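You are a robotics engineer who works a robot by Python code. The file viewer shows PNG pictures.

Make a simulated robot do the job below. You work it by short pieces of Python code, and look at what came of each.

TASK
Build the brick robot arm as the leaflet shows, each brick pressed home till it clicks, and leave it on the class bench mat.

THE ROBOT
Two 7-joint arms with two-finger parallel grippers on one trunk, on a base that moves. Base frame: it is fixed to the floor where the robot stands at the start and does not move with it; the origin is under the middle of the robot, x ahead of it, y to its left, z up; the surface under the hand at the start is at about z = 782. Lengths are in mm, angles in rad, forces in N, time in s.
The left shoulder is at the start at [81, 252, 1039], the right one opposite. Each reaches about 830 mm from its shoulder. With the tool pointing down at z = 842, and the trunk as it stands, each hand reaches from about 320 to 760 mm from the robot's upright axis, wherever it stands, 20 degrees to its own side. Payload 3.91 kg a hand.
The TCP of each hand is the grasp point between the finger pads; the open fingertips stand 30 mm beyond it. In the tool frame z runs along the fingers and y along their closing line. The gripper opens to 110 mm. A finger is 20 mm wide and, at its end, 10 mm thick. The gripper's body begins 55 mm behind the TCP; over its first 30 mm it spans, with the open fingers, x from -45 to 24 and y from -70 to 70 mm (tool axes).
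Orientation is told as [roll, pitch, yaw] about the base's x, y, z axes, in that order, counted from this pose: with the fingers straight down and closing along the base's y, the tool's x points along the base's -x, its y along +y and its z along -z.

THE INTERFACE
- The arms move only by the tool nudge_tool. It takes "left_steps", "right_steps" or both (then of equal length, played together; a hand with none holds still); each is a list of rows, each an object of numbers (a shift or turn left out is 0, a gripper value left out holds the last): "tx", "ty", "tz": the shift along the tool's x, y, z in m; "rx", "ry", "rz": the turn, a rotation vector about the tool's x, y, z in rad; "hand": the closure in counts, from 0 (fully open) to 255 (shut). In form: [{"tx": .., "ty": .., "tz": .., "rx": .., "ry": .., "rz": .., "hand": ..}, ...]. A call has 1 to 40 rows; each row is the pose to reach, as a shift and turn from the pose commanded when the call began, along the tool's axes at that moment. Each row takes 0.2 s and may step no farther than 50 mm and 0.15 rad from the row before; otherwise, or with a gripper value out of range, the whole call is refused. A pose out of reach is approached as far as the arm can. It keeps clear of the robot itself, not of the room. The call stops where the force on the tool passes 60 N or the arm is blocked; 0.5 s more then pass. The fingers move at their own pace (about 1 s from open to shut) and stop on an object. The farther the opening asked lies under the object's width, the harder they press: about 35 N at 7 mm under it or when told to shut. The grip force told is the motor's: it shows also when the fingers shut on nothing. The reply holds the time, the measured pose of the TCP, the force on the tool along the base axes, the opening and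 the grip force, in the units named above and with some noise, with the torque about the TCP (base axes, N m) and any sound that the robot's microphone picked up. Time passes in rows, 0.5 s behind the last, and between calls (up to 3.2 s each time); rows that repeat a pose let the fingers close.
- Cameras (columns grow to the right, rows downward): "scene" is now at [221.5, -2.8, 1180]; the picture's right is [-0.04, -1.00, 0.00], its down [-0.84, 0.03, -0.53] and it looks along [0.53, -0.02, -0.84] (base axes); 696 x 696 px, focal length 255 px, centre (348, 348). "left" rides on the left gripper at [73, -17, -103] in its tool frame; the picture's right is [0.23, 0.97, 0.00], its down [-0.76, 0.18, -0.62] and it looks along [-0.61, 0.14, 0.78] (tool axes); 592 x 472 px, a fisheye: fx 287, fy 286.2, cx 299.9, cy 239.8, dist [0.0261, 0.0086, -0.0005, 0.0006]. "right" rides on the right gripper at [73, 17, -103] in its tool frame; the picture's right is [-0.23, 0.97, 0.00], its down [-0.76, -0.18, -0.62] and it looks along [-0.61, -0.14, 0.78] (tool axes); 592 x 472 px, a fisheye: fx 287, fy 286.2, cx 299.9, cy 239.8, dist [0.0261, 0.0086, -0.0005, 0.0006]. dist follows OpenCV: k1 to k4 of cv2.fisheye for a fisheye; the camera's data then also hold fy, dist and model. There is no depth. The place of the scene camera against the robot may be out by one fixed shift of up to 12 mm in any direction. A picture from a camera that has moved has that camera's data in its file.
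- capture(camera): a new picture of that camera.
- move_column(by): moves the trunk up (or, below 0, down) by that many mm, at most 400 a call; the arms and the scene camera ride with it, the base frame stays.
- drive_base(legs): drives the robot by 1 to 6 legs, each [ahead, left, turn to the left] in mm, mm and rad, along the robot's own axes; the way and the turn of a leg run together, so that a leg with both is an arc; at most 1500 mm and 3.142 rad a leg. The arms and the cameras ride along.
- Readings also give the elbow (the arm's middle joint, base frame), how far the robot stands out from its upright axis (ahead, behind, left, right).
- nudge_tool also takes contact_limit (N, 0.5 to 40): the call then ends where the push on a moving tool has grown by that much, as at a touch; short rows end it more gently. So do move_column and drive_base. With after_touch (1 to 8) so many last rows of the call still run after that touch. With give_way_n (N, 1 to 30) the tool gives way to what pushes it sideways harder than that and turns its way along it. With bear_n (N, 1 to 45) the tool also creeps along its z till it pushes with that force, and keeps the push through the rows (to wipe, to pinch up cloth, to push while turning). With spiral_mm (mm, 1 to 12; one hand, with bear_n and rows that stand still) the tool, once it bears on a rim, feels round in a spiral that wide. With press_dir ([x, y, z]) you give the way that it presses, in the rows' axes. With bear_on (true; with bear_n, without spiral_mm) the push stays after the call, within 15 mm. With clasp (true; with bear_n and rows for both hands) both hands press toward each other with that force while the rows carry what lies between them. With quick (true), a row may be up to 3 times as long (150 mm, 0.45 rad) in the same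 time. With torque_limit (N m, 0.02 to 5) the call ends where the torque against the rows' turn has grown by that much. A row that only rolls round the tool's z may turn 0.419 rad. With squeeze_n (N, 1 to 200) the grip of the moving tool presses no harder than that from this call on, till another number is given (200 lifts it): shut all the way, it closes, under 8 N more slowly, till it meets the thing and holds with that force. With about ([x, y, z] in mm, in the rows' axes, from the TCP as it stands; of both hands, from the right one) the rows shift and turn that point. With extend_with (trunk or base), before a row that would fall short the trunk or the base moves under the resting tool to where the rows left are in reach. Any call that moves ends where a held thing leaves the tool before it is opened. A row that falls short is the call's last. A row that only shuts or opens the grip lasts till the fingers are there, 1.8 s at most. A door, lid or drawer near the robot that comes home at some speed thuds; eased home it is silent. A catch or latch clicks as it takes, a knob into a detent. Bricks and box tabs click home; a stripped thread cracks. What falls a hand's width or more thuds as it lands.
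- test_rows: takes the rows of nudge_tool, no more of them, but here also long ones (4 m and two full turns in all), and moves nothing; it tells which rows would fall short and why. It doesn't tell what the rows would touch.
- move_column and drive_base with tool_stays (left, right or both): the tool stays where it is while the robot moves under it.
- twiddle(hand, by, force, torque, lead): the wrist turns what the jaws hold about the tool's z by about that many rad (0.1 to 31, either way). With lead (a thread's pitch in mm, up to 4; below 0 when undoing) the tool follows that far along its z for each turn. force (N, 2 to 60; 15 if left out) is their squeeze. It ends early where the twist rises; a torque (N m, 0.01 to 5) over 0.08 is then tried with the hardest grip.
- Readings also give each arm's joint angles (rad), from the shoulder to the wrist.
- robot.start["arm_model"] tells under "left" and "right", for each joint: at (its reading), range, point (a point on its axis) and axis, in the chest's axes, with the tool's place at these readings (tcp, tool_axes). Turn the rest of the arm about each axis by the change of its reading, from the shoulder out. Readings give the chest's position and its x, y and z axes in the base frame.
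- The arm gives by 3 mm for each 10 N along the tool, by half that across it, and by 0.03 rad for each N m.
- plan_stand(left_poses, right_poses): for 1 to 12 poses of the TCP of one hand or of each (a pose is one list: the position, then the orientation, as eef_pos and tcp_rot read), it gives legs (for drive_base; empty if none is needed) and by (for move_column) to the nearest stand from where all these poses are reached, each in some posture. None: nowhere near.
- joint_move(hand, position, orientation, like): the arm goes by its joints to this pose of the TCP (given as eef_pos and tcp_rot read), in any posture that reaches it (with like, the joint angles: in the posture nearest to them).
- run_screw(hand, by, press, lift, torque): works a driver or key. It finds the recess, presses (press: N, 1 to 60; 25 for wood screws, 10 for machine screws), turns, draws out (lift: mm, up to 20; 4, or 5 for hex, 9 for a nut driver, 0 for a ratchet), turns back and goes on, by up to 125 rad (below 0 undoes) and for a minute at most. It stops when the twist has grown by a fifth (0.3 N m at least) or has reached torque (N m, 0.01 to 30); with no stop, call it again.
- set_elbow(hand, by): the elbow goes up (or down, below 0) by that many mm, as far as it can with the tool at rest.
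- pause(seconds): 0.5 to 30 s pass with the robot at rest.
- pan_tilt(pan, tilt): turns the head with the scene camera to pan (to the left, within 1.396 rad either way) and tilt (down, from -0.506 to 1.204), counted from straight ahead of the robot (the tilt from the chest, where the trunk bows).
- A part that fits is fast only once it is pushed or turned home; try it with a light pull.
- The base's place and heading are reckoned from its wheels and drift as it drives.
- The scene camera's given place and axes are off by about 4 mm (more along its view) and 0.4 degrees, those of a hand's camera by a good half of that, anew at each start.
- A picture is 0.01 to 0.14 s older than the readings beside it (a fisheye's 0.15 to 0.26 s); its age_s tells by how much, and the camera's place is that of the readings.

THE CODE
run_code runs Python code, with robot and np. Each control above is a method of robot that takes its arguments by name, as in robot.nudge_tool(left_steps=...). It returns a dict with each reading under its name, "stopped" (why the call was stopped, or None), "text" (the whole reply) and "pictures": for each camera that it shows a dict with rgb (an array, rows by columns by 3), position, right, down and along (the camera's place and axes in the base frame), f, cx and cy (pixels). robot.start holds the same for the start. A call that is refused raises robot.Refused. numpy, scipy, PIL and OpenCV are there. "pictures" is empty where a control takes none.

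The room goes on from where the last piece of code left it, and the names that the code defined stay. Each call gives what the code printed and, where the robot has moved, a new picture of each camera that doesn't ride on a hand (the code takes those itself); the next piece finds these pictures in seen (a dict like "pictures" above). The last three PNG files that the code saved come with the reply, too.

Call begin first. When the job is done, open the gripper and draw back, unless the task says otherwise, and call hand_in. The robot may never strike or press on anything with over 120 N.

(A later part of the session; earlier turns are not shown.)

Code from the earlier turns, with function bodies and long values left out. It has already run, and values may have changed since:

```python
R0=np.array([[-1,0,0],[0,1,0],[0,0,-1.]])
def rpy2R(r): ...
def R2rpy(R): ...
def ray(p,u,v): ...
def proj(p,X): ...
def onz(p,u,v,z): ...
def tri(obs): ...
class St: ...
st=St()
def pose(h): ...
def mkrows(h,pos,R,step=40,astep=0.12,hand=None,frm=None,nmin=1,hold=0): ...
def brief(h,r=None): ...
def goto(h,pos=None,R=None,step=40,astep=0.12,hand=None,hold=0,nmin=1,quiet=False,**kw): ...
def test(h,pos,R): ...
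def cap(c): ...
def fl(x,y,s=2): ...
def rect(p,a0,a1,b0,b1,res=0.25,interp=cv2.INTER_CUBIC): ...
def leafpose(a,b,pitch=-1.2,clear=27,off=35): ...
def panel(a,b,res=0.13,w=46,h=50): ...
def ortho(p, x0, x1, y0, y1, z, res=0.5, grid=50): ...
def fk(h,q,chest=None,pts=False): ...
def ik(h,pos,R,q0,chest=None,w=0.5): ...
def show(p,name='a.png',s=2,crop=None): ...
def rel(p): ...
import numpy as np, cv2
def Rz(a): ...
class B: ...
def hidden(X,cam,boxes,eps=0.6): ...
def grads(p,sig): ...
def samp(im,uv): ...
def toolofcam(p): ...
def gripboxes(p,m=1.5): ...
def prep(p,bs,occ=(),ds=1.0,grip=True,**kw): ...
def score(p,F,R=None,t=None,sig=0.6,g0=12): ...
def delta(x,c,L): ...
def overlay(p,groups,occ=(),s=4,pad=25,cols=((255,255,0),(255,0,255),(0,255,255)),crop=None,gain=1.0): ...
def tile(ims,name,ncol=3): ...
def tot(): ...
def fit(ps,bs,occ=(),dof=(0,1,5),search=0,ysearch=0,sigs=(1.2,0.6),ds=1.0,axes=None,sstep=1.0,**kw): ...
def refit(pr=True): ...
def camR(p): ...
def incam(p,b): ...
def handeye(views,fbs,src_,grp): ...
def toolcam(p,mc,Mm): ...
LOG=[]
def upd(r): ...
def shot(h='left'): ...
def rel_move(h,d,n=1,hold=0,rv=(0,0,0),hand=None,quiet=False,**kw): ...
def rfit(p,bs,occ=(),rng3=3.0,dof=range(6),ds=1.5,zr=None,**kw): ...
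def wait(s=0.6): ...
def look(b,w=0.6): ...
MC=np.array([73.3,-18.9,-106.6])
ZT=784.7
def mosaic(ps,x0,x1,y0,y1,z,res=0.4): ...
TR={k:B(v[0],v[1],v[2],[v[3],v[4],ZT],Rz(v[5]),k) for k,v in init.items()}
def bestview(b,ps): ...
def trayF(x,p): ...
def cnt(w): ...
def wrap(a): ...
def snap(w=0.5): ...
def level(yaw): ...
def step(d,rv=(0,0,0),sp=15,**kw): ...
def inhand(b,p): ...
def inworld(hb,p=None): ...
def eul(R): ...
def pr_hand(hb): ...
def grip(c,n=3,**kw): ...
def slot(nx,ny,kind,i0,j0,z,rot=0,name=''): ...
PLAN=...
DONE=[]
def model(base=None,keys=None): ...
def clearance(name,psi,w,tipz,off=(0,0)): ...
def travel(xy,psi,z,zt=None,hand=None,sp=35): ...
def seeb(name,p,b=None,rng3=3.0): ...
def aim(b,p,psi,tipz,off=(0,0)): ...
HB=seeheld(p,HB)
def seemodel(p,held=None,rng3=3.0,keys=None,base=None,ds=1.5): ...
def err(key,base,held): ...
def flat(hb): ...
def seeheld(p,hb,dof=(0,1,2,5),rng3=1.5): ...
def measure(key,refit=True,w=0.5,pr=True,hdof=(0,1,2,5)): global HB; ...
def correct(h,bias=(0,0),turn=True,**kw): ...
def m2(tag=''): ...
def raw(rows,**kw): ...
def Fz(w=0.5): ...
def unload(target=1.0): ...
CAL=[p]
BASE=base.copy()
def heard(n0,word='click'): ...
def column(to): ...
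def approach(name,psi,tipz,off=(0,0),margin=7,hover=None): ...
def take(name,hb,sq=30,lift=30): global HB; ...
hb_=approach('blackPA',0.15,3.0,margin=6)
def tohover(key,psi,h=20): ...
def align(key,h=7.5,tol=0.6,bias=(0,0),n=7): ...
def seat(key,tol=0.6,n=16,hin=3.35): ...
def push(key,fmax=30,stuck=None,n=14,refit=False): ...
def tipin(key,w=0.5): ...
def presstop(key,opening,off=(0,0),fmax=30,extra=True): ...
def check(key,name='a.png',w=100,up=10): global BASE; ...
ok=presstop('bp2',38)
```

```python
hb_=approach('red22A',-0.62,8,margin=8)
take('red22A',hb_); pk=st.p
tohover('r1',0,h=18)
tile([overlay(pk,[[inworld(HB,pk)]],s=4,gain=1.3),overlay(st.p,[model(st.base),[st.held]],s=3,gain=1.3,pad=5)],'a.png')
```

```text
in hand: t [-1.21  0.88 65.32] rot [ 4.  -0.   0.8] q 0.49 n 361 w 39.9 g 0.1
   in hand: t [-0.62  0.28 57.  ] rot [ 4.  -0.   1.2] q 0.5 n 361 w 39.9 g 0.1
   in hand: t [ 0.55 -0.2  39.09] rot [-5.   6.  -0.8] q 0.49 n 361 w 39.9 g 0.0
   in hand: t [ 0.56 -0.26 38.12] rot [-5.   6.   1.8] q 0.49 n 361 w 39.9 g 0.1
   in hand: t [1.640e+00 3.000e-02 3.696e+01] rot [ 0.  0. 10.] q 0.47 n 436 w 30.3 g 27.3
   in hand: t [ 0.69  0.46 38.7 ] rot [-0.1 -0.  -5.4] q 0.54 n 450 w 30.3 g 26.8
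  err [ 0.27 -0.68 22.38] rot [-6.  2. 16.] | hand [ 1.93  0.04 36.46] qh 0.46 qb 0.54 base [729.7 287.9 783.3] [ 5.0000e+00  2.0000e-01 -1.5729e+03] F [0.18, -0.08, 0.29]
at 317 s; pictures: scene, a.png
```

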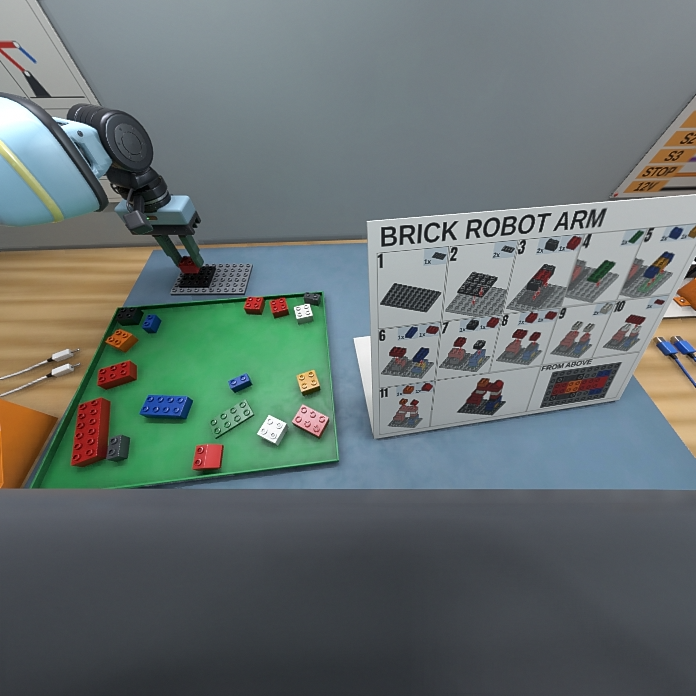

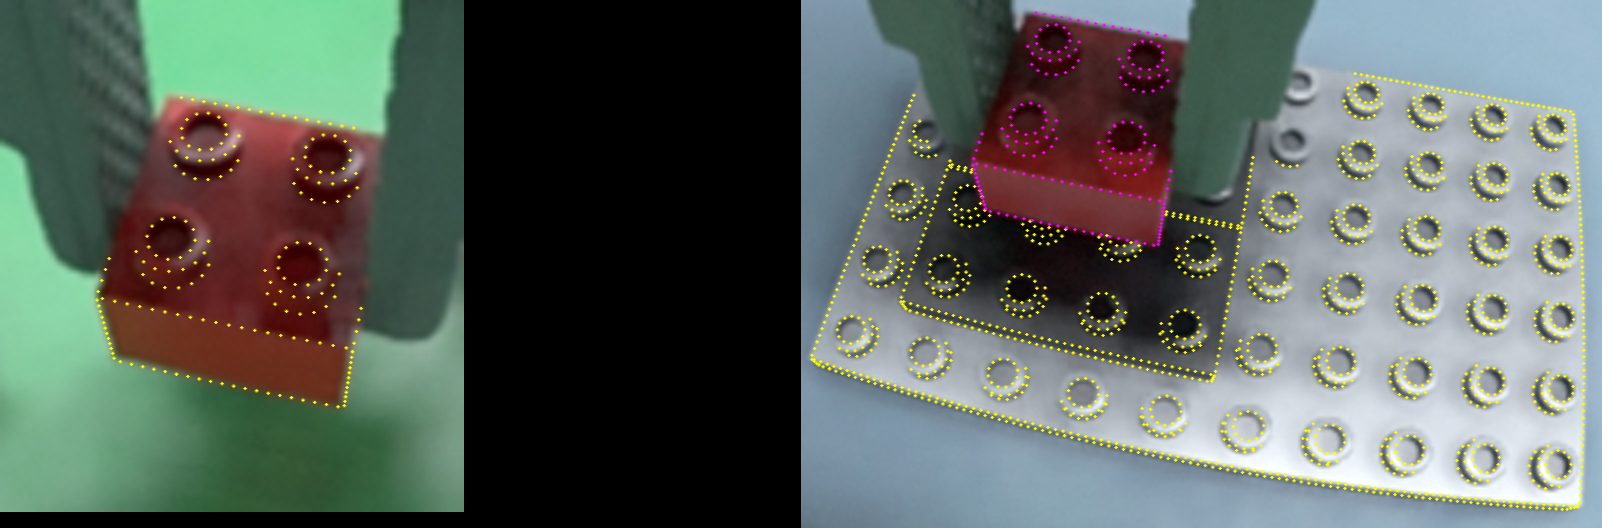

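```python
def alongray(hb,z):
    hb=hb.copy(); v=hb.t+hb.R[:,2]*hb.h*0.8-MC; hb.t=hb.t+v*(z-hb.t[2])/v[2]; return hb
def square(hb):
    hb=flat(hb); M=R0.T@hb.R; y=np.round(np.arctan2(M[1,0],M[0,0])/(np.pi/2))*np.pi/2; hb.R=R0@Rz(y); return hb
def fixheld(ps,hb,z):
    hb=alongray(square(hb),z); out=[]
    for p in ps:
        b=fit(p,inworld(hb,p),dof=(0,1),ds=0.6,sigs=(0.8,0.6),axes=p['tcp'][1]); out.append(inhand(b,p).t)
    hb.t=np.mean(out,0); print('   fixed',np.round(out,2).tolist()); return hb
def take(name,hb,sq=30,lift=30):
    global HB
    zs=[hb.t[2],st.p['tcp'][0][2]-ZT+0.3]
    grip(255,squeeze_n=sq); p1=snap(); HB=seeheld(p1,square(hb),dof=(0,1,2),rng3=2.25); pr_hand(HB); zs.append(HB.t[2])
    if abs(st.r['left_width']-st.wid+1.1)>2: show(p1); raise RuntimeError('width')
    step([0,0,lift],sp=8); p=snap(); HB=seeheld(p,HB,dof=(0,1,2)); pr_hand(HB); zs.append(HB.t[2])
    if st.q<0.28: show(p); raise RuntimeError('poor fit')
    z=np.average(zs,weights=[1.5,1,1,1]); print('   z',np.round(zs,2),round(z,2))
    h2=seeheld(p,HB); print('   free yaw',eul(R0.T@h2.R)[2])
    HB=fixheld([p1,p],HB,z); TR.pop(name); st.pk=p
def seat(key,tol=0.6,n=16):
    global HB
    touched=False
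    for i in range(n):
        F=st.r['left_mean force'][2]
        if st.qb<0.35 or np.abs(st.d[:2]).max()>5: raise RuntimeError('poor view')
        if F>1.3 and not touched:
            touched=True; h=st.d[2]; ht=float(np.clip(h,3.45,4.15))
            if abs(h-ht)>2: raise RuntimeError('touch at odd height')
            HB=alongray(HB,HB.t[2]+h-ht); st.held=inworld(HB,st.p); st.d,st.rv=err(key,st.base,st.held); print('  touch at',round(h,2),'->',st.d.round(2))
        d=st.d; h=d[2]
        if touched and F>1.3 and np.abs(d[:2]).max()<tol: return True
        lat=np.where(np.abs(d[:2])>tol,-d[:2],0.)
        if F<=1.3: dz=0 if (lat.any() and h<6.5) else -min(3,max(1,h-3.4))
        elif F>4.5: dz=1.5
        else: dz=0
        step(st.base.R@np.r_[lat,dz],sp=1.5); measure(key,refit=False)
    return False
def align(key,h=7.5,tol=0.6,bias=(0,0),n=7,**kw):
    for i in range(n):
        if st.qb<0.35 or np.abs(st.d[:2]).max()>7: raise RuntimeError('poor view')
        if np.abs(st.d[:2]-bias).max()<tol and abs(st.d[2]-h)<1.3 and np.abs(st.rv).max()<0.009: return True
        if abs(st.d[2]-h)<1.3: st.d[2]=h
        for k in (0,1):
            if abs(st.d[k]-bias[k])<0.45: st.d[k]=bias[k]
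        if np.abs(st.rv).max()<0.007: st.rv=st.rv*0
        r=correct(h,bias,sp=5,contact_limit=4); measure(key,refit=False)
        if r['stopped'] and st.r['left_mean force'][2]>1.5: raise RuntimeError('touched')
    return False
HB=fixheld([pk,st.p],HB,37.8); measure('r1',refit=False,w=0)
print(align('r1',h=7.5,tol=0.9))
ok=seat('r1'); print(ok)
if ok: print(push('r1',fmax=20))
show(st.p,s=4,crop=(160,190,440,390))
```

```text
fixed [[1.17, 0.33, 37.8], [1.24, 0.31, 37.8]]
  err [-2.000e-02  3.000e-02  2.105e+01] rot [-6.  2.  5.] | hand [ 1.2   0.32 37.8 ] qh 0.00 qb 0.53 base [729.7 287.9 783.3] [    4.8     0.  -1572.9] F [0.18, -0.08, 0.29]
  err [-0.58 -0.32  7.24] rot [-8.  2.  5.] | hand [ 1.2   0.32 37.8 ] qh 0.00 qb 0.54 base [730.7 288.2 780.5] [ 7.2000e+00 -4.0000e-01 -1.5726e+03] F [0.21, -0.38, -0.15]
True
  err [-0.32  0.04  3.61] rot [-9.  3.  5.] | hand [ 1.2   0.32 37.8 ] qh 0.00 qb 0.55 base [730.8 287.8 782.4] [ 8.400e+00 -5.000e-01 -1.573e+03] F [-0.83, -0.02, 0.22]
  err [-0.32  0.02  3.43] rot [-8.  3.  6.] | hand [ 1.2   0.32 37.8 ] qh 0.00 qb 0.54 base [730.9 287.8 782.4] [ 7.4000e+00 -1.1000e+00 -1.5738e+03] F [-0.21, 0.75, 2.52]
  touch at 3.43 -> [-0.32  0.01  3.45]
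True
  err [-0.3   0.    3.39] rot [-8.  6.  6.] | hand [ 1.22  0.32 37.78] qh 0.00 qb 0.54 base [731.  287.7 782.3] [ 1.0900e+01 -5.0000e-01 -1.5733e+03] F [0.41, 1.88, 2.12]
  err [-0.32  0.04  3.09] rot [-11.   3.   6.] | hand [ 1.22  0.32 37.78] qh 0.00 qb 0.55 base [729.6 288.4 782.7] [    8.6     0.  -1575.1] F [-1.66, 0.31, 6.05]
  err [-0.31  0.    2.79] rot [-6.  3.  6.] | hand [ 1.22  0.32 37.78] qh 0.00 qb 0.54 base [729.6 288.4 782.7] [ 7.5000e+00 -4.0000e-01 -1.5731e+03] F [-0.76, 1.26, 9.27]
   >> heard: click
  err [-0.31 -0.03  0.19] rot [-7.  4.  6.] | hand [ 1.22  0.32 37.78] qh 0.00 qb 0.54 base [730.7 287.9 782.1] [ 7.7000e+00 -7.0000e-01 -1.5732e+03] F [-1.2, 0.78, 8.95]
True
at 325 s; pictures: scene, a.png
```

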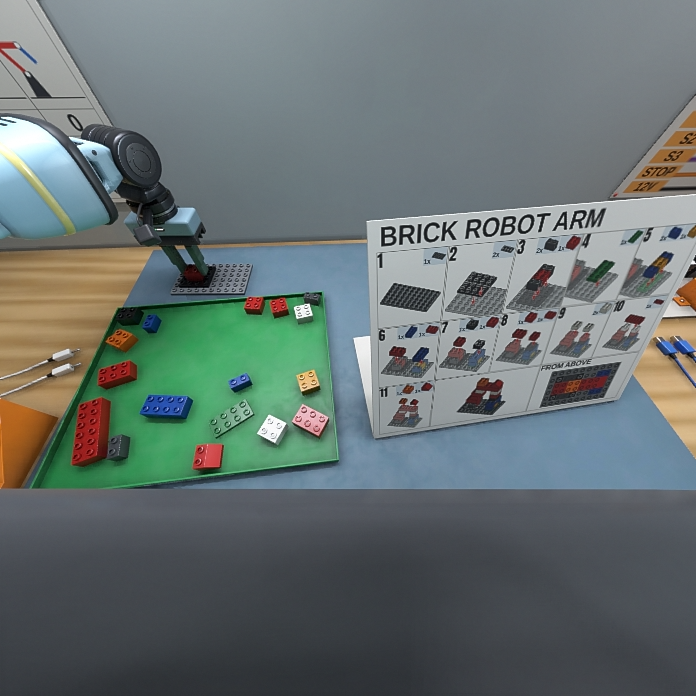

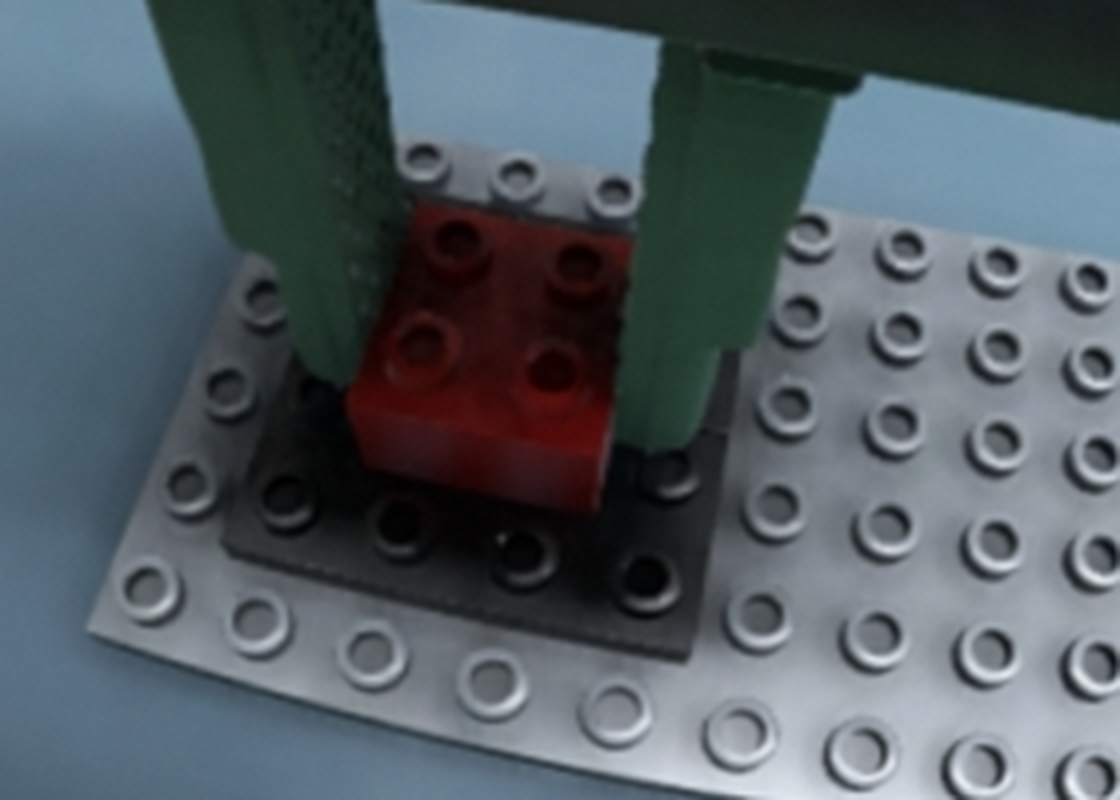

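```python
def finish(key,w,up=22,**kw):
    step([0,0,-3],sp=1); measure(key,refit=False)
    unload(); grip(cnt(w)); step([0,0,up],sp=6); check(key,**kw)
finish('r1',40)
print(clearance('greyA',-1.25,39,8,(-3.5,0)),clearance('greyB',-0.29,39,11.5,(3.5,0)))
st.safe=890
travel([520,300],-0.6,890); column(1165)
hb_=approach('greyA',-1.25,8,off=(3.5,0),margin=7)
print(st.r['left_joint angles'],st.r['left_elbow']); show(st.p,'b.png',s=1.5)
```

```text
err [-0.3  -0.03  0.13] rot [-6.  4.  7.] | hand [ 1.22  0.32 37.78] qh 0.00 qb 0.54 base [730.8 287.9 782. ] [ 8.7000e+00 -1.4000e+00 -1.5734e+03] F [-1.42, 1.33, 12.57]
  seat r1 [ 0.64 -1.82  4.14] [0. 0. 8.] q 0.41 base [730.  289.  781.9] [ 1.2000e+00 -2.9000e+00 -1.5735e+03]
{} {'rim': np.float64(-9.6)}
trunk [109.9, -0.8, 1160.1] [516.9, 297.9, 888.4] [278.9, -499.1, 1025.4] None
   in hand: t [-0.26 -1.46 66.24] rot [2.0000e+00 1.0000e+00 1.5497e+03] q 0.5 n 239 w 38.0 g 0.0
   in hand: t [ 3.57  0.91 57.53] rot [   2.    -0.  1577.3] q 0.5 n 245 w 38.0 g 0.1
   in hand: t [ 3.13 -0.17 38.33] rot [  -0.    -3.  1572.7] q 0.45 n 245 w 38.0 g 0.2
[1.946, 1.361, -2.079, 2.426, 1.112, -1.218, -0.105] [227.8, 569.5, 1134.0]
at 345 s; pictures: scene, a.png, b.png
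```

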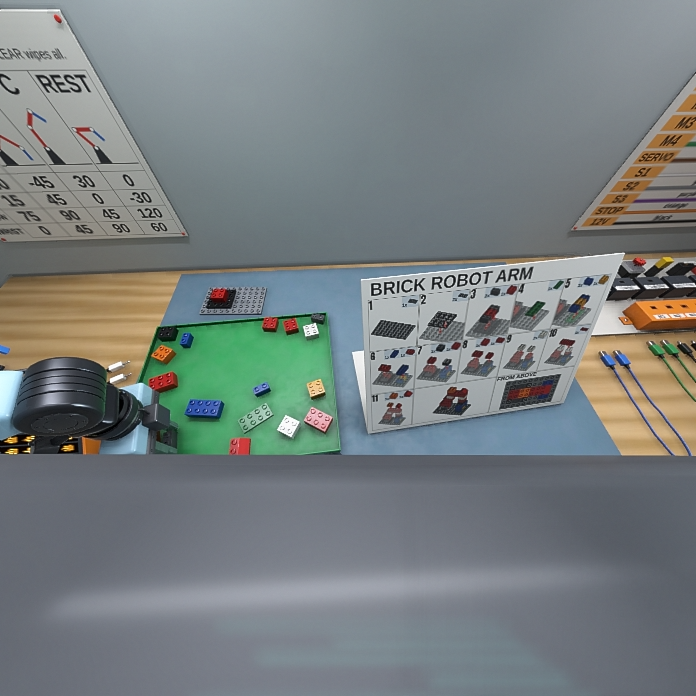

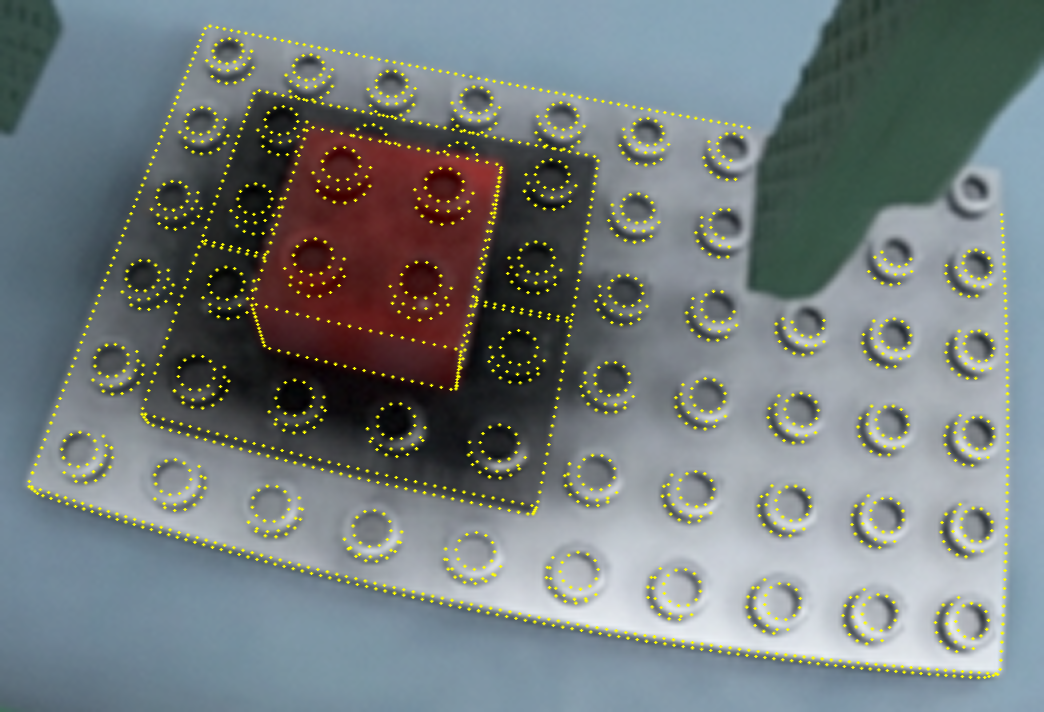

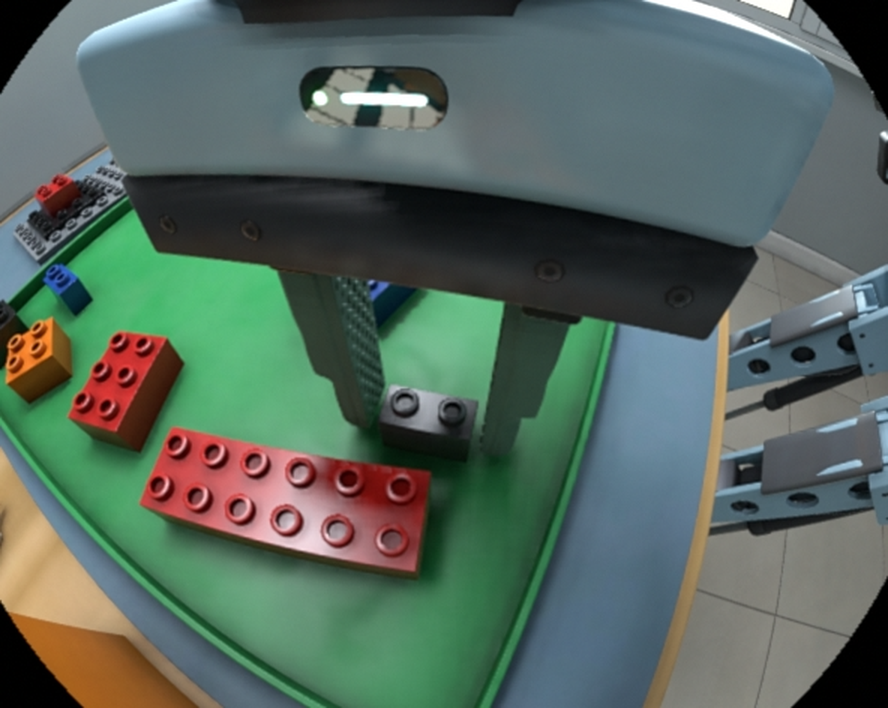

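```python
def seatz(p,base,key):
    tg=PLAN[key].moved(base.R,base.t); oc=[o.box() for o in model(base,[k for k in DONE if k!=key])]
    b=fit(p,tg,oc,dof=(2,),ds=0.6,sigs=(1.0,0.6)); return round(float(err(key,base,b)[0][2]),2),round(st.q,2),st.n
def check(key,name='a.png',w=100,up=10):
    global BASE
    if up: step([0,0,up],sp=10)
    grip(cnt(w)); p=snap(); CAL.append(p)
    base=seemodel(p,PLAN[key].moved(st.base.R,st.base.t),base=st.base,keys=[k for k in DONE if k!=key])
    print('  seat height',key,seatz(p,base,key),'base',base.t.round(1),eul(base.R))
    BASE=base.copy(); BASE.R=Rz(base.yaw); BASE.t[2]=782; st.base=base
    if key not in DONE: DONE.append(key)
    im=overlay(p,[[PLAN[key].moved(base.R,base.t)]],occ=[o.box() for o in model(base,[k for k in DONE if k!=key])],s=4,gain=1.3,pad=60)
    tile([im],name)
print(seatz(CAL[-1],st.base,'r1'))
def tohover(key,psi,h=20,bias=(0,0)):
    tg=PLAN[key].moved(BASE.R,BASE.t); R=rpy2R([0,0,psi]); e=err(key,BASE,HB.moved(R,np.zeros(3)))[1]; psi=psi-e[2]; R=rpy2R([0,0,psi])
    P=tg.t+BASE.R@np.r_[bias,h]-R@HB.t
    travel(P,psi,P[2]); measure(key,refit=False)
    h2=seeheld(st.p,alongray(HB,HB.t[2]),dof=(0,1)); print('   held now',h2.t.round(2),round(st.q,2))
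take('greyA',hb_)
travel([500,300],-0.5,890); column(1065)
tohover('g1',0,h=32,bias=(0,2))
tile([overlay(st.p,[model(st.base),[st.held]],s=4,gain=1.3,pad=5)],'a.png')
```

```text
(0.15, np.float64(0.39), 692)
   in hand: t [ 2.71  0.12 38.64] rot [   0.     0.  1570.8] q 0.44 n 255 w 30.7 g 27.9
   in hand: t [ 1.78  0.34 40.28] rot [   0.     0.  1570.8] q 0.52 n 256 w 30.7 g 27.5
   z [38.33 38.6  38.64 40.28] 38.89
   free yaw 1563.7
   fixed [[2.59, 0.16, 38.89], [2.51, 0.17, 38.89]]
trunk [129.0, -2.1, 1065.6] [500.1, 299.6, 892.8] [279.4, -500.5, 928.1] None
  err [-0.18  3.38 30.36] rot [-2. -9. -2.] | hand [ 2.55  0.17 38.89] qh 0.00 qb 0.50 base [729.3 287.8 783.7] [ 5.0000e-01  1.6000e+00 -1.5717e+03] F [0.0, -0.03, -0.01]
   held now [ 2.52  0.42 38.89] 0.43
at 356 s; pictures: scene, a.png
```

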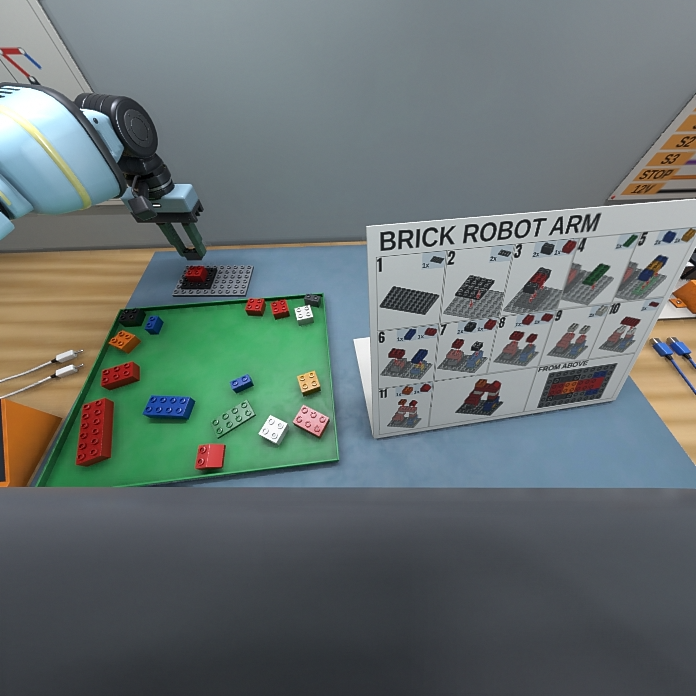

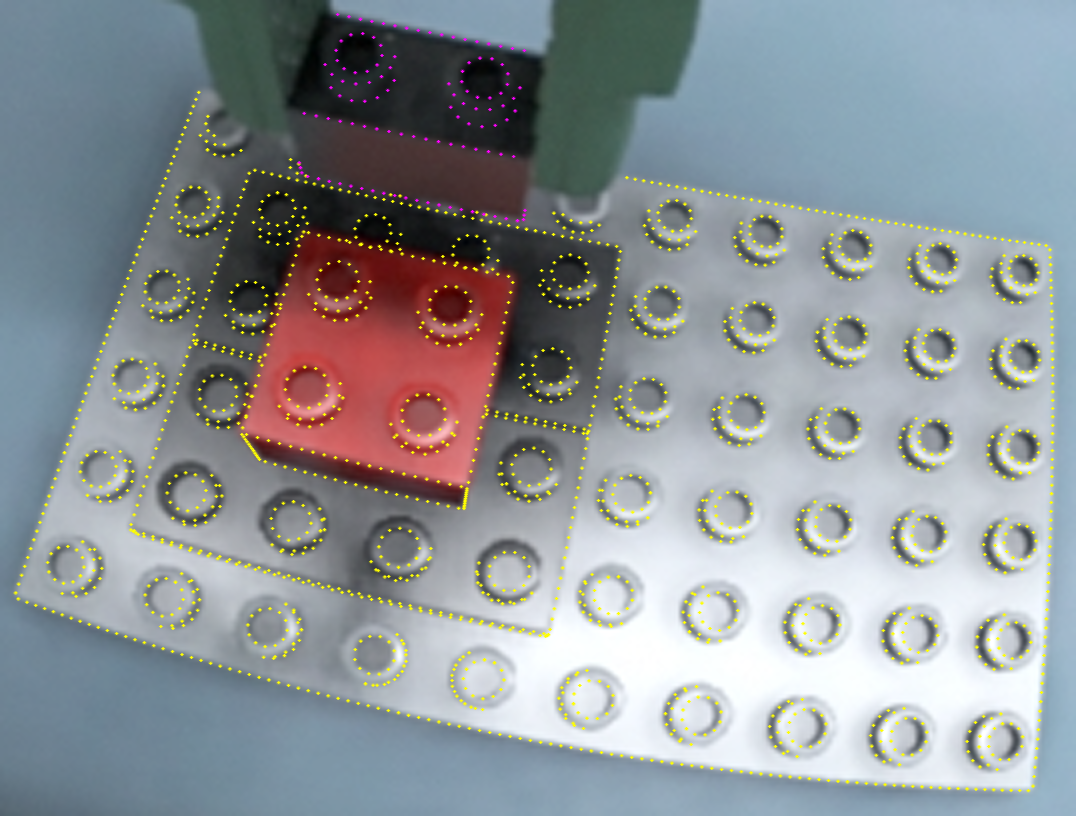

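```python
print(align('g1',h=23,bias=(0,2),tol=0.9))
print(align('g1',h=7.5,bias=(0,1.2),tol=0.9))
ok=seat('g1'); print(ok)
if ok: ok=push('g1',fmax=15); print(ok)
if ok: finish('g1',40)
else: show(st.p,s=4,crop=(160,190,440,390))
```

```text
err [-0.35  1.46 22.7 ] rot [ 5. -0. -2.] | hand [ 2.55  0.17 38.89] qh 0.00 qb 0.50 base [730.1 289.  782.5] [    2.3     2.2 -1571.9] F [0.23, 0.15, 0.11]
True
  err [0.77 0.93 8.25] rot [ 5.  1. -2.] | hand [ 2.55  0.17 38.89] qh 0.00 qb 0.52 base [730.1 288.4 783.1] [ 2.3000e+00  1.0000e+00 -1.5719e+03] F [0.1, -0.27, -0.16]
True
  err [-0.17  0.39  5.44] rot [ 4.  1. -2.] | hand [ 2.55  0.17 38.89] qh 0.00 qb 0.52 base [728.4 287.8 783.2] [ 2.6000e+00  1.1000e+00 -1.5713e+03] F [0.36, -0.14, -0.15]
  err [-0.15  0.11  3.72] rot [ 8.  4. -1.] | hand [ 2.55  0.17 38.89] qh 0.00 qb 0.53 base [730.  288.4 782. ] [-1.3000e+00 -1.6000e+00 -1.5731e+03] F [-0.11, -0.56, -0.03]
  err [0.06 0.44 2.71] rot [ 5.  1. -2.] | hand [ 2.55  0.17 38.89] qh 0.00 qb 0.52 base [730.  288.6 781.8] [ 1.9000e+00  6.0000e-01 -1.5715e+03] F [0.35, 0.28, 0.44]
  err [0.03 0.17 3.13] rot [ 9.  4. -0.] | hand [ 2.55  0.17 38.89] qh 0.00 qb 0.53 base [730.1 288.6 781.6] [   -1.6    -1.8 -1573.3] F [0.12, -0.01, 1.21]
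  err [0.01 0.18 2.7 ] rot [9. 3. 0.] | hand [ 2.55  0.17 38.89] qh 0.00 qb 0.52 base [730.2 288.6 781.6] [-8.0000e-01 -9.0000e-01 -1.5718e+03] F [0.26, 0.41, 3.09]
  touch at 2.7 -> [ 0.12 -0.23  3.45]
True
  err [ 0.13 -0.2   1.8 ] rot [9. 3. 0.] | hand [ 2.96  0.06 38.14] qh 0.00 qb 0.54 base [729.9 287.4 781.9] [-1.1000e+00 -1.3000e+00 -1.5722e+03] F [0.35, 0.03, 4.68]
   >> heard: click
  err [ 0.12 -0.18  0.39] rot [9. 3. 1.] | hand [ 2.96  0.06 38.14] qh 0.00 qb 0.54 base [730.  289.2 782.3] [-7.0000e-01 -5.0000e-01 -1.5725e+03] F [-0.33, -0.02, 6.17]
True
  err [ 0.13 -0.17  0.34] rot [9. 2. 1.] | hand [ 2.96  0.06 38.14] qh 0.00 qb 0.54 base [729.9 289.2 782.4] [-1.2000e+00 -1.9000e+00 -1.5725e+03] F [-0.91, 1.06, 10.07]
  seat height g1 (-0.51, np.float64(0.4), 331) base [729.  288.5 782.7] [ 1.40e+00  2.70e+00 -1.57e+03]
at 375 s; pictures: scene, a.png
```

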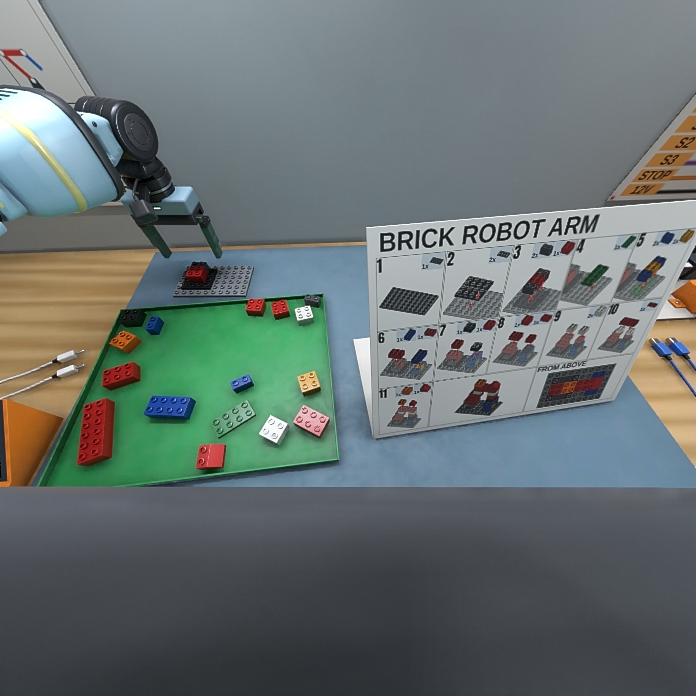

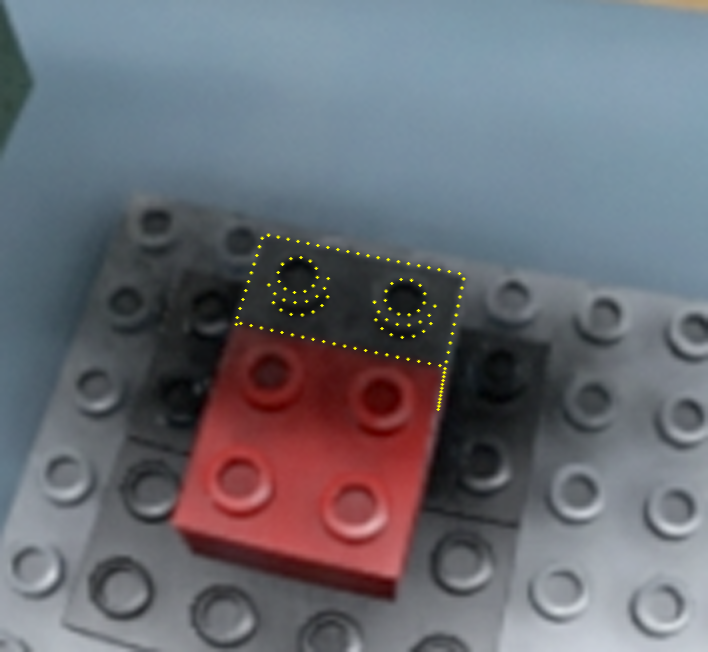

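```python
b=TR['greyB']; psi=-0.29
travel(b.t-rpy2R([0,0,psi])@np.array([-3.5,0,0]),psi,ZT+30+30,hand=cnt(39))
p=snap(); b=seeb('greyB',p); pr_hand(inhand(b,p))
a_=ray(p,0,0)
show(p,s=5,crop=(190,190,420,390)); PG=p
print(st.r['left_joint angles'],st.r['left_elbow'])
```

```text
in hand: t [-5.53 -1.49 60.16] rot [    4.     -4.  -1570.9] q 0.35 n 245 w 38.4 g 0.1
[2.189, 0.281, -1.716, 1.328, 1.649, -1.459, 0.756] [476.5, 307.0, 1066.5]
at 379 s; pictures: scene, a.png
```

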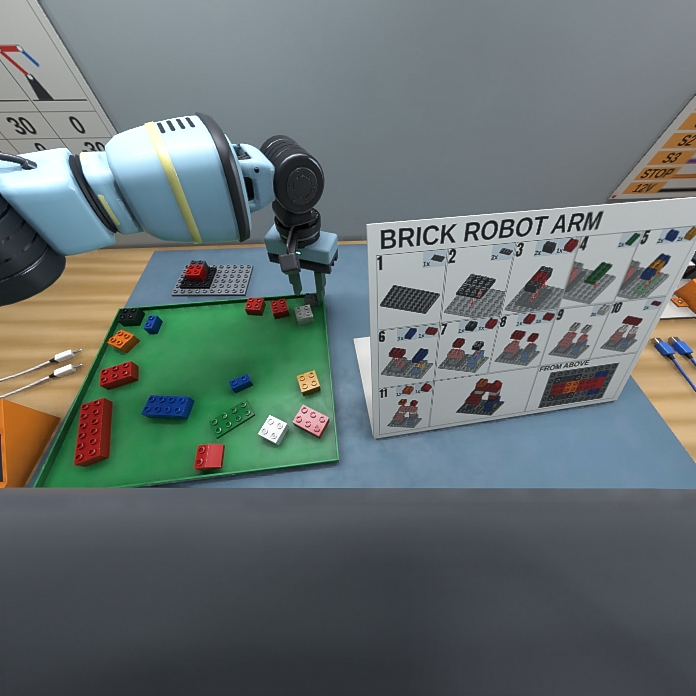

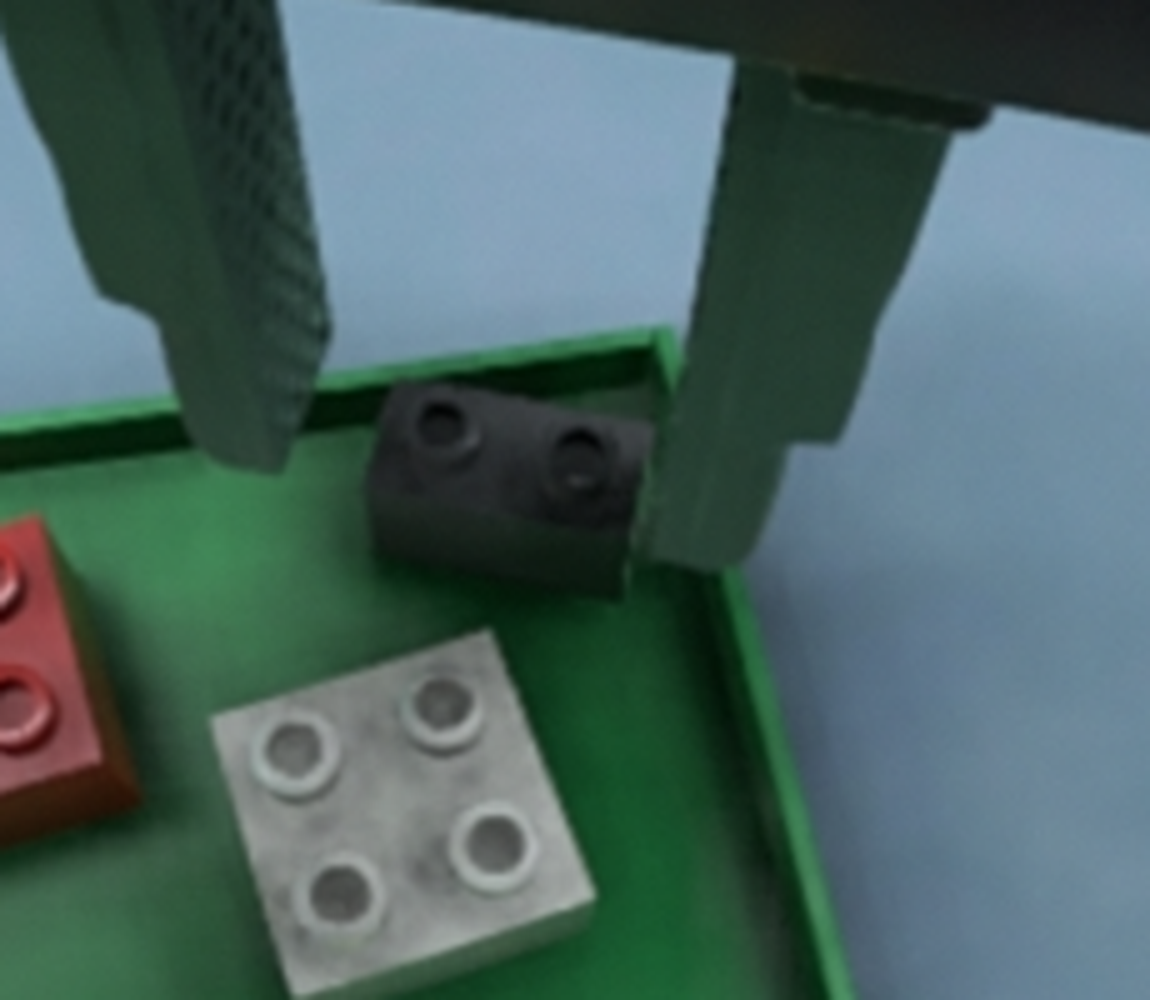

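```python
def cr(x,y,s,c): return fl(x+c[0]*s,y+c[1]*s,s)
nw=Rz(0.107)[:,0]
for top,bot in (((560,360),(560,394)),((80,430),(80,463))):
    P0=onz(PG,*cr(*bot,5,(190,190)),b.t[2]); d=ray(PG,*cr(*top,5,(190,190))); o=PG['position']; X=o+d*((P0-o)@nw)/(d@nw); print('rim',X[2]-b.t[2])
TR['greyB']=b
hb_=approach('greyB',-0.29,11.5,off=(-3.5,0),margin=7,hover=30)
show(st.p,s=5,crop=(190,190,420,390))
```

```text
rim 8.721018843068236
rim 8.46650370766804
   in hand: t [-3.71 -0.23 61.27] rot [    2.      4.  -1563.7] q 0.33 n 245 w 38.4 g 0.1
   in hand: t [-2.64  0.2  57.  ] rot [   -4.      0.  -1560.8] q 0.35 n 245 w 38.4 g 0.0
   in hand: t [-3.520e+00 -3.000e-02  4.333e+01] rot [   -4.    -0. -1574.] q 0.38 n 279 w 38.4 g 0.0
   in hand: t [-2.58 -0.14 41.76] rot [   -4.      2.  -1577.8] q 0.37 n 245 w 38.6 g 0.0
at 386 s; pictures: scene, a.png
```

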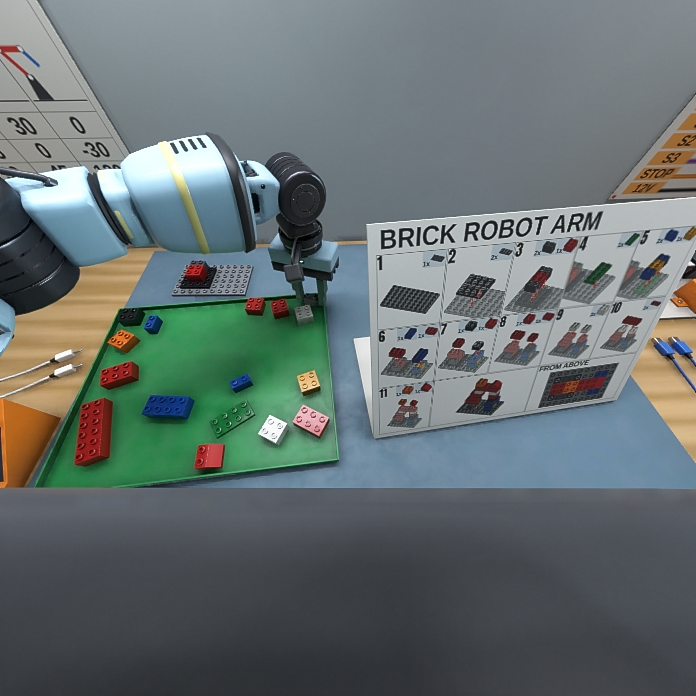

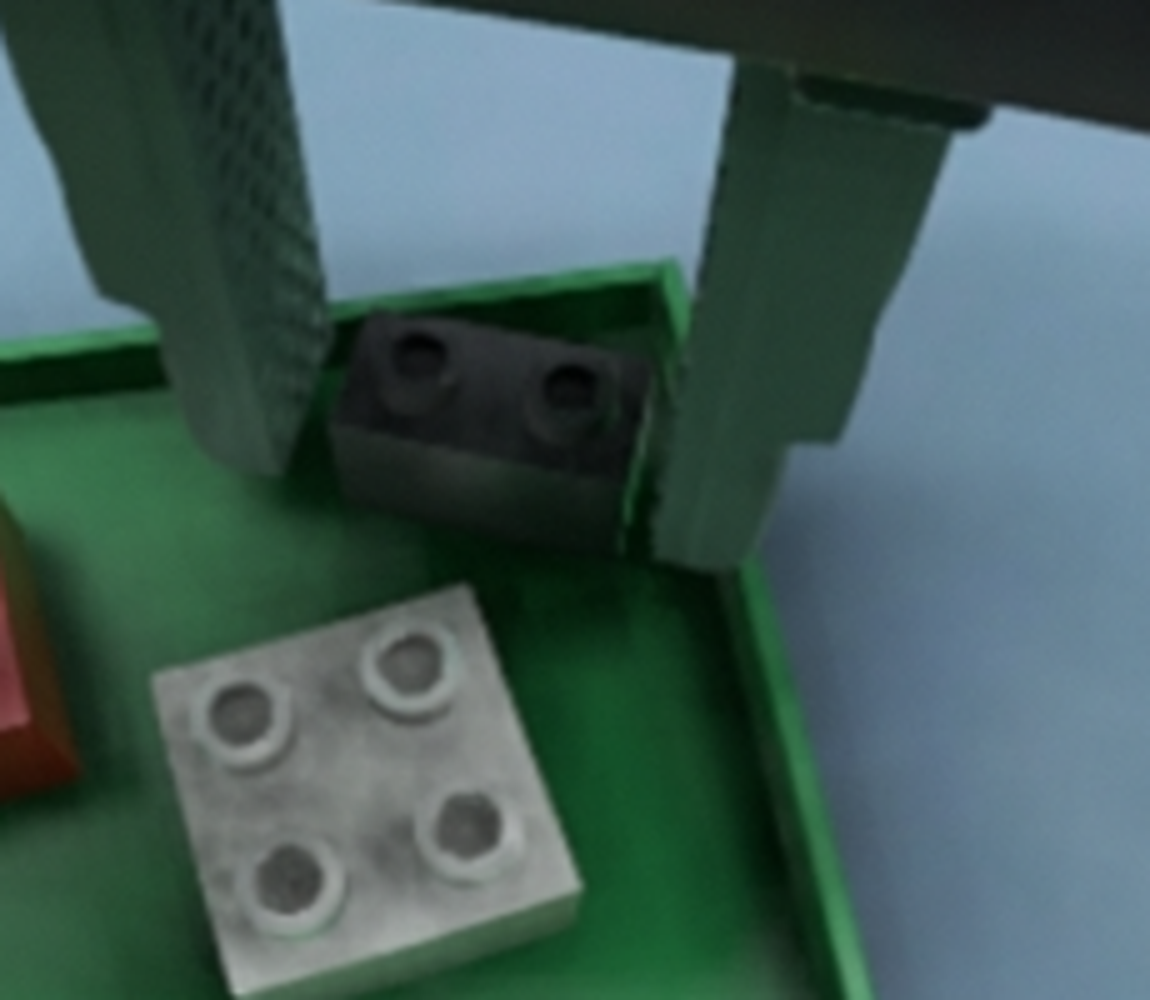

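```python
step(pose('left')[1]@np.array([1.5,0,0])); p=snap(); b=seeb('greyB',p); hb_=inhand(b,p); pr_hand(hb_)
take('greyB',hb_)
tohover('g2',0,h=32,bias=(0,-2))
def setdown(key,side=0,fmax=15,w=40,**kw):
    if side:
        print(align(key,h=23,bias=(0,2*side),tol=0.9))
    print(align(key,h=7.5,bias=(0,1.2*side),tol=0.9))
    ok=seat(key); print('seated',ok)
    if ok: ok=push(key,fmax=fmax); print('click',ok)
    if ok: finish(key,w,**kw)
    else: show(st.p,s=4,crop=(160,190,440,390))
    return ok
setdown('g2',side=-1)
```

```text
in hand: t [-2.730e+00  2.000e-02  4.188e+01] rot [-6.0000e+00 -1.0000e+00 -1.5754e+03] q 0.37 n 279 w 38.1 g 0.0
   in hand: t [-3.69  0.53 42.61] rot [    0.      0.  -1570.8] q 0.35 n 241 w 30.7 g 26.8
   in hand: t [-3.28  0.42 42.2 ] rot [    0.      0.  -1570.8] q 0.47 n 239 w 30.7 g 26.7
   z [41.88 40.7  42.61 42.2 ] 41.85
   free yaw -1582.6
   fixed [[-3.24, 0.4, 41.85], [-3.08, 0.37, 41.85]]
  err [-0.1  -4.05 30.72] rot [ 3. -7.  1.] | hand [-3.16  0.39 41.85] qh 0.00 qb 0.55 base [728.7 287.  782.8] [    2.8    -2.9 -1572.6] F [0.03, 0.43, 0.05]
   held now [-3.04  0.44 41.85] 0.41
  err [-0.13 -1.66 23.14] rot [-5.  3.  1.] | hand [-3.16  0.39 41.85] qh 0.00 qb 0.55 base [730.  287.2 783. ] [    3.4    -3.6 -1573.8] F [0.04, 0.16, -0.07]
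True
  err [-0.21 -0.73  8.16] rot [-5.  2.  1.] | hand [-3.16  0.39 41.85] qh 0.00 qb 0.57 base [728.6 288.6 782.7] [    2.8    -2.8 -1573.6] F [0.22, -0.24, 0.09]
True
  err [-0.36 -0.07  4.75] rot [-6.  1.  1.] | hand [-3.16  0.39 41.85] qh 0.00 qb 0.58 base [730.2 287.1 782.7] [    3.9    -2.1 -1573.3] F [0.03, 0.22, 0.09]
  err [-0.63  0.57  3.32] rot [-7.  1.  0.] | hand [-3.16  0.39 41.85] qh 0.00 qb 0.58 base [729.3 287.6 781.8] [    5.1    -2.1 -1573.3] F [-0.21, 0.35, 0.41]
  err [0.41 0.5  3.32] rot [-6.  1.  1.] | hand [-3.16  0.39 41.85] qh 0.00 qb 0.58 base [729.  287.4 783.1] [    4.4    -2.4 -1573.6] F [0.28, -0.31, -0.02]
  err [0.42 0.52 3.33] rot [-7.  1.  1.] | hand [-3.16  0.39 41.85] qh 0.00 qb 0.58 base [728.9 287.4 783.1] [    4.6    -2.1 -1573.5] F [-0.05, -0.17, -0.22]
  err [0.43 0.65 2.59] rot [-5.  2.  1.] | hand [-3.16  0.39 41.85] qh 0.00 qb 0.57 base [730.3 287.4 783.3] [    3.1    -3.  -1573.9] F [0.27, 0.35, 0.46]
  err [0.42 0.66 2.55] rot [-5.  2.  1.] | hand [-3.16  0.39 41.85] qh 0.00 qb 0.57 base [730.3 287.5 783.3] [    3.1    -2.6 -1573.7] F [0.74, 0.27, 0.25]
  err [0.42 0.65 2.54] rot [-2.  2.  1.] | hand [-3.16  0.39 41.85] qh 0.00 qb 0.57 base [730.1 287.6 783.3] [ 2.6000e+00 -8.0000e-01 -1.5721e+03] F [1.97, 0.21, 2.41]
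  touch at 2.54 -> [0.56 0.13 3.45]
seated True
  err [0.54 0.13 3.43] rot [-0.  1.  1.] | hand [-2.64  0.26 40.94] qh 0.00 qb 0.58 base [729.9 287.5 783.3] [    3.3    -2.3 -1572.3] F [2.37, 0.3, 4.1]
  err [0.41 0.27 3.29] rot [2. 3. 2.] | hand [-2.64  0.26 40.94] qh 0.00 qb 0.57 base [729.8 287.6 783.3] [ 2.6000e+00 -6.0000e-01 -1.5732e+03] F [1.99, 0.76, 9.08]
  err [-0.11  0.53 -0.26] rot [ 0.  1. -2.] | hand [-2.64  0.26 40.94] qh 0.00 qb 0.58 base [728.2 287.4 782.6] [ 1.5000e+00  1.2000e+00 -1.5691e+03] F [2.75, 0.63, 5.24]
   >> heard: click
  err [-0.09  0.54 -0.64] rot [ 2. -0. -1.] | hand [-2.64  0.26 40.94] qh 0.00 qb 0.58 base [728.1 287.4 782.5] [ 1.6000e+00  1.3000e+00 -1.5693e+03] F [1.53, 1.03, 8.89]
click True
  err [-0.06  0.52 -0.62] rot [ 3. -1. -1.] | hand [-2.64  0.26 40.94] qh 0.00 qb 0.57 base [728.2 287.3 782.5] [ 7.000e-01 -1.000e+00 -1.569e+03] F [1.09, 3.14, 14.51]
  seat height g2 (0.4, np.float64(0.34), 412) base [727.8 287.8 782.9] [ 2.4000e+00  1.0000e-01 -1.5659e+03]
at 417 s; pictures: scene, a.png
```

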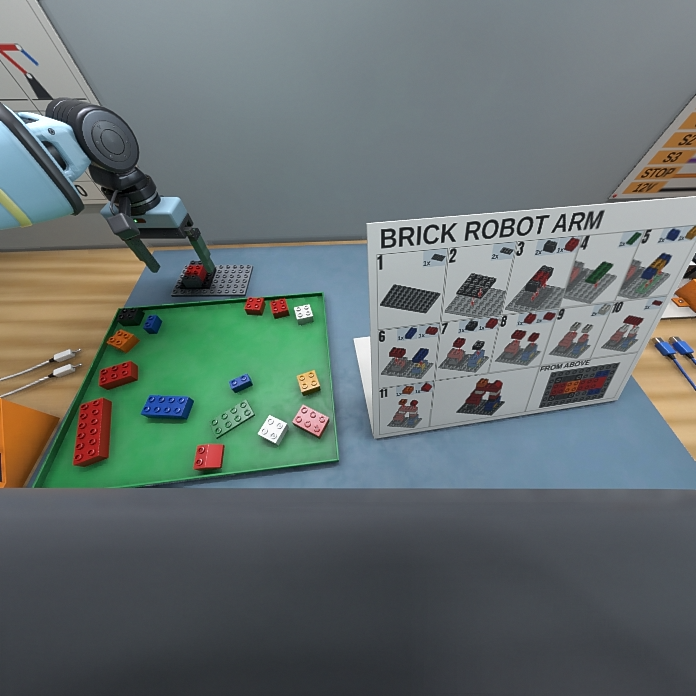

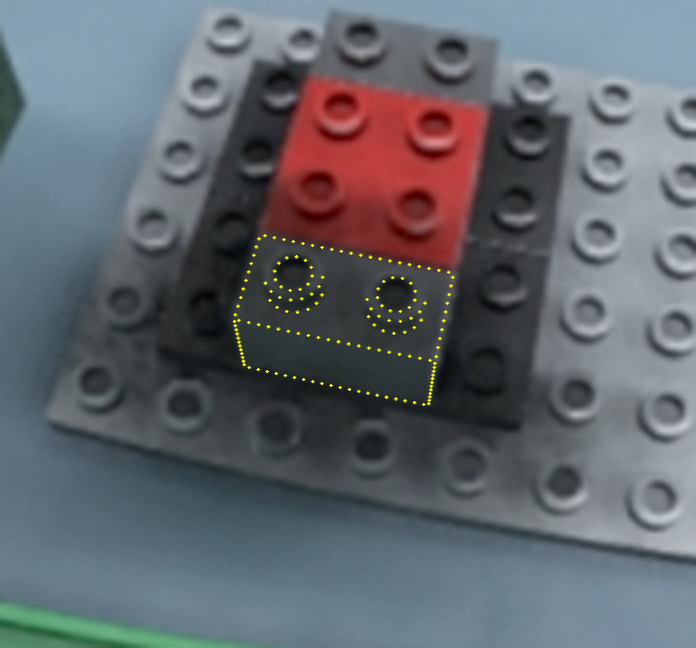

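```python
travel([520,250],-0.5,890); column(1145)
hb_=approach('green',-0.95,3.0,margin=8)
take('green',hb_)
travel([510,250],-0.5,890); column(1065)
tohover('gp',0,h=20)
tile([overlay(st.pk,[[inworld(HB,st.pk)]],s=3,gain=1.3),overlay(st.p,[model(st.base),[st.held]],s=3,gain=1.3,pad=5)],'a.png')
```

```text
trunk [115.0, -0.3, 1140.5] [521.8, 250.8, 891.1] [278.1, -500.7, 1005.8] None
   in hand: t [-1.14 -0.62 65.34] rot [ 1.   4.  -0.3] q 0.49 n 567 w 39.5 g 0.0
   in hand: t [-0.37  0.21 56.69] rot [1.  4.  0.1] q 0.5 n 567 w 39.5 g 0.2
   in hand: t [-0.28 -0.37 32.97] rot [-5.  -3.   1.2] q 0.5 n 567 w 39.5 g 0.0
   in hand: t [-2.000e-02  4.000e-02  3.239e+01] rot [0. 0. 0.] q 0.49 n 701 w 30.8 g 26.9
   in hand: t [-0.5   0.31 33.32] rot [0. 0. 0.] q 0.51 n 702 w 30.8 g 26.6
   z [32.97 34.6  32.39 33.32] 33.28
   free yaw -6.5
   fixed [[-0.44, 0.37, 33.28], [-0.49, 0.31, 33.28]]
trunk [129.4, -2.1, 1066.6] [510.4, 249.9, 890.1] [278.9, -500.1, 926.9] None
  err [-0.69 -0.38 17.74] rot [ 9.  5. -0.] | hand [-0.46  0.34 33.28] qh 0.00 qb 0.50 base [728.7 287.3 782.6] [-4.0000e+00  8.0000e-01 -1.5654e+03] F [0.19, -0.06, 0.1]
   held now [-0.33  0.2  33.28] 0.42
at 438 s; pictures: scene, a.png
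```

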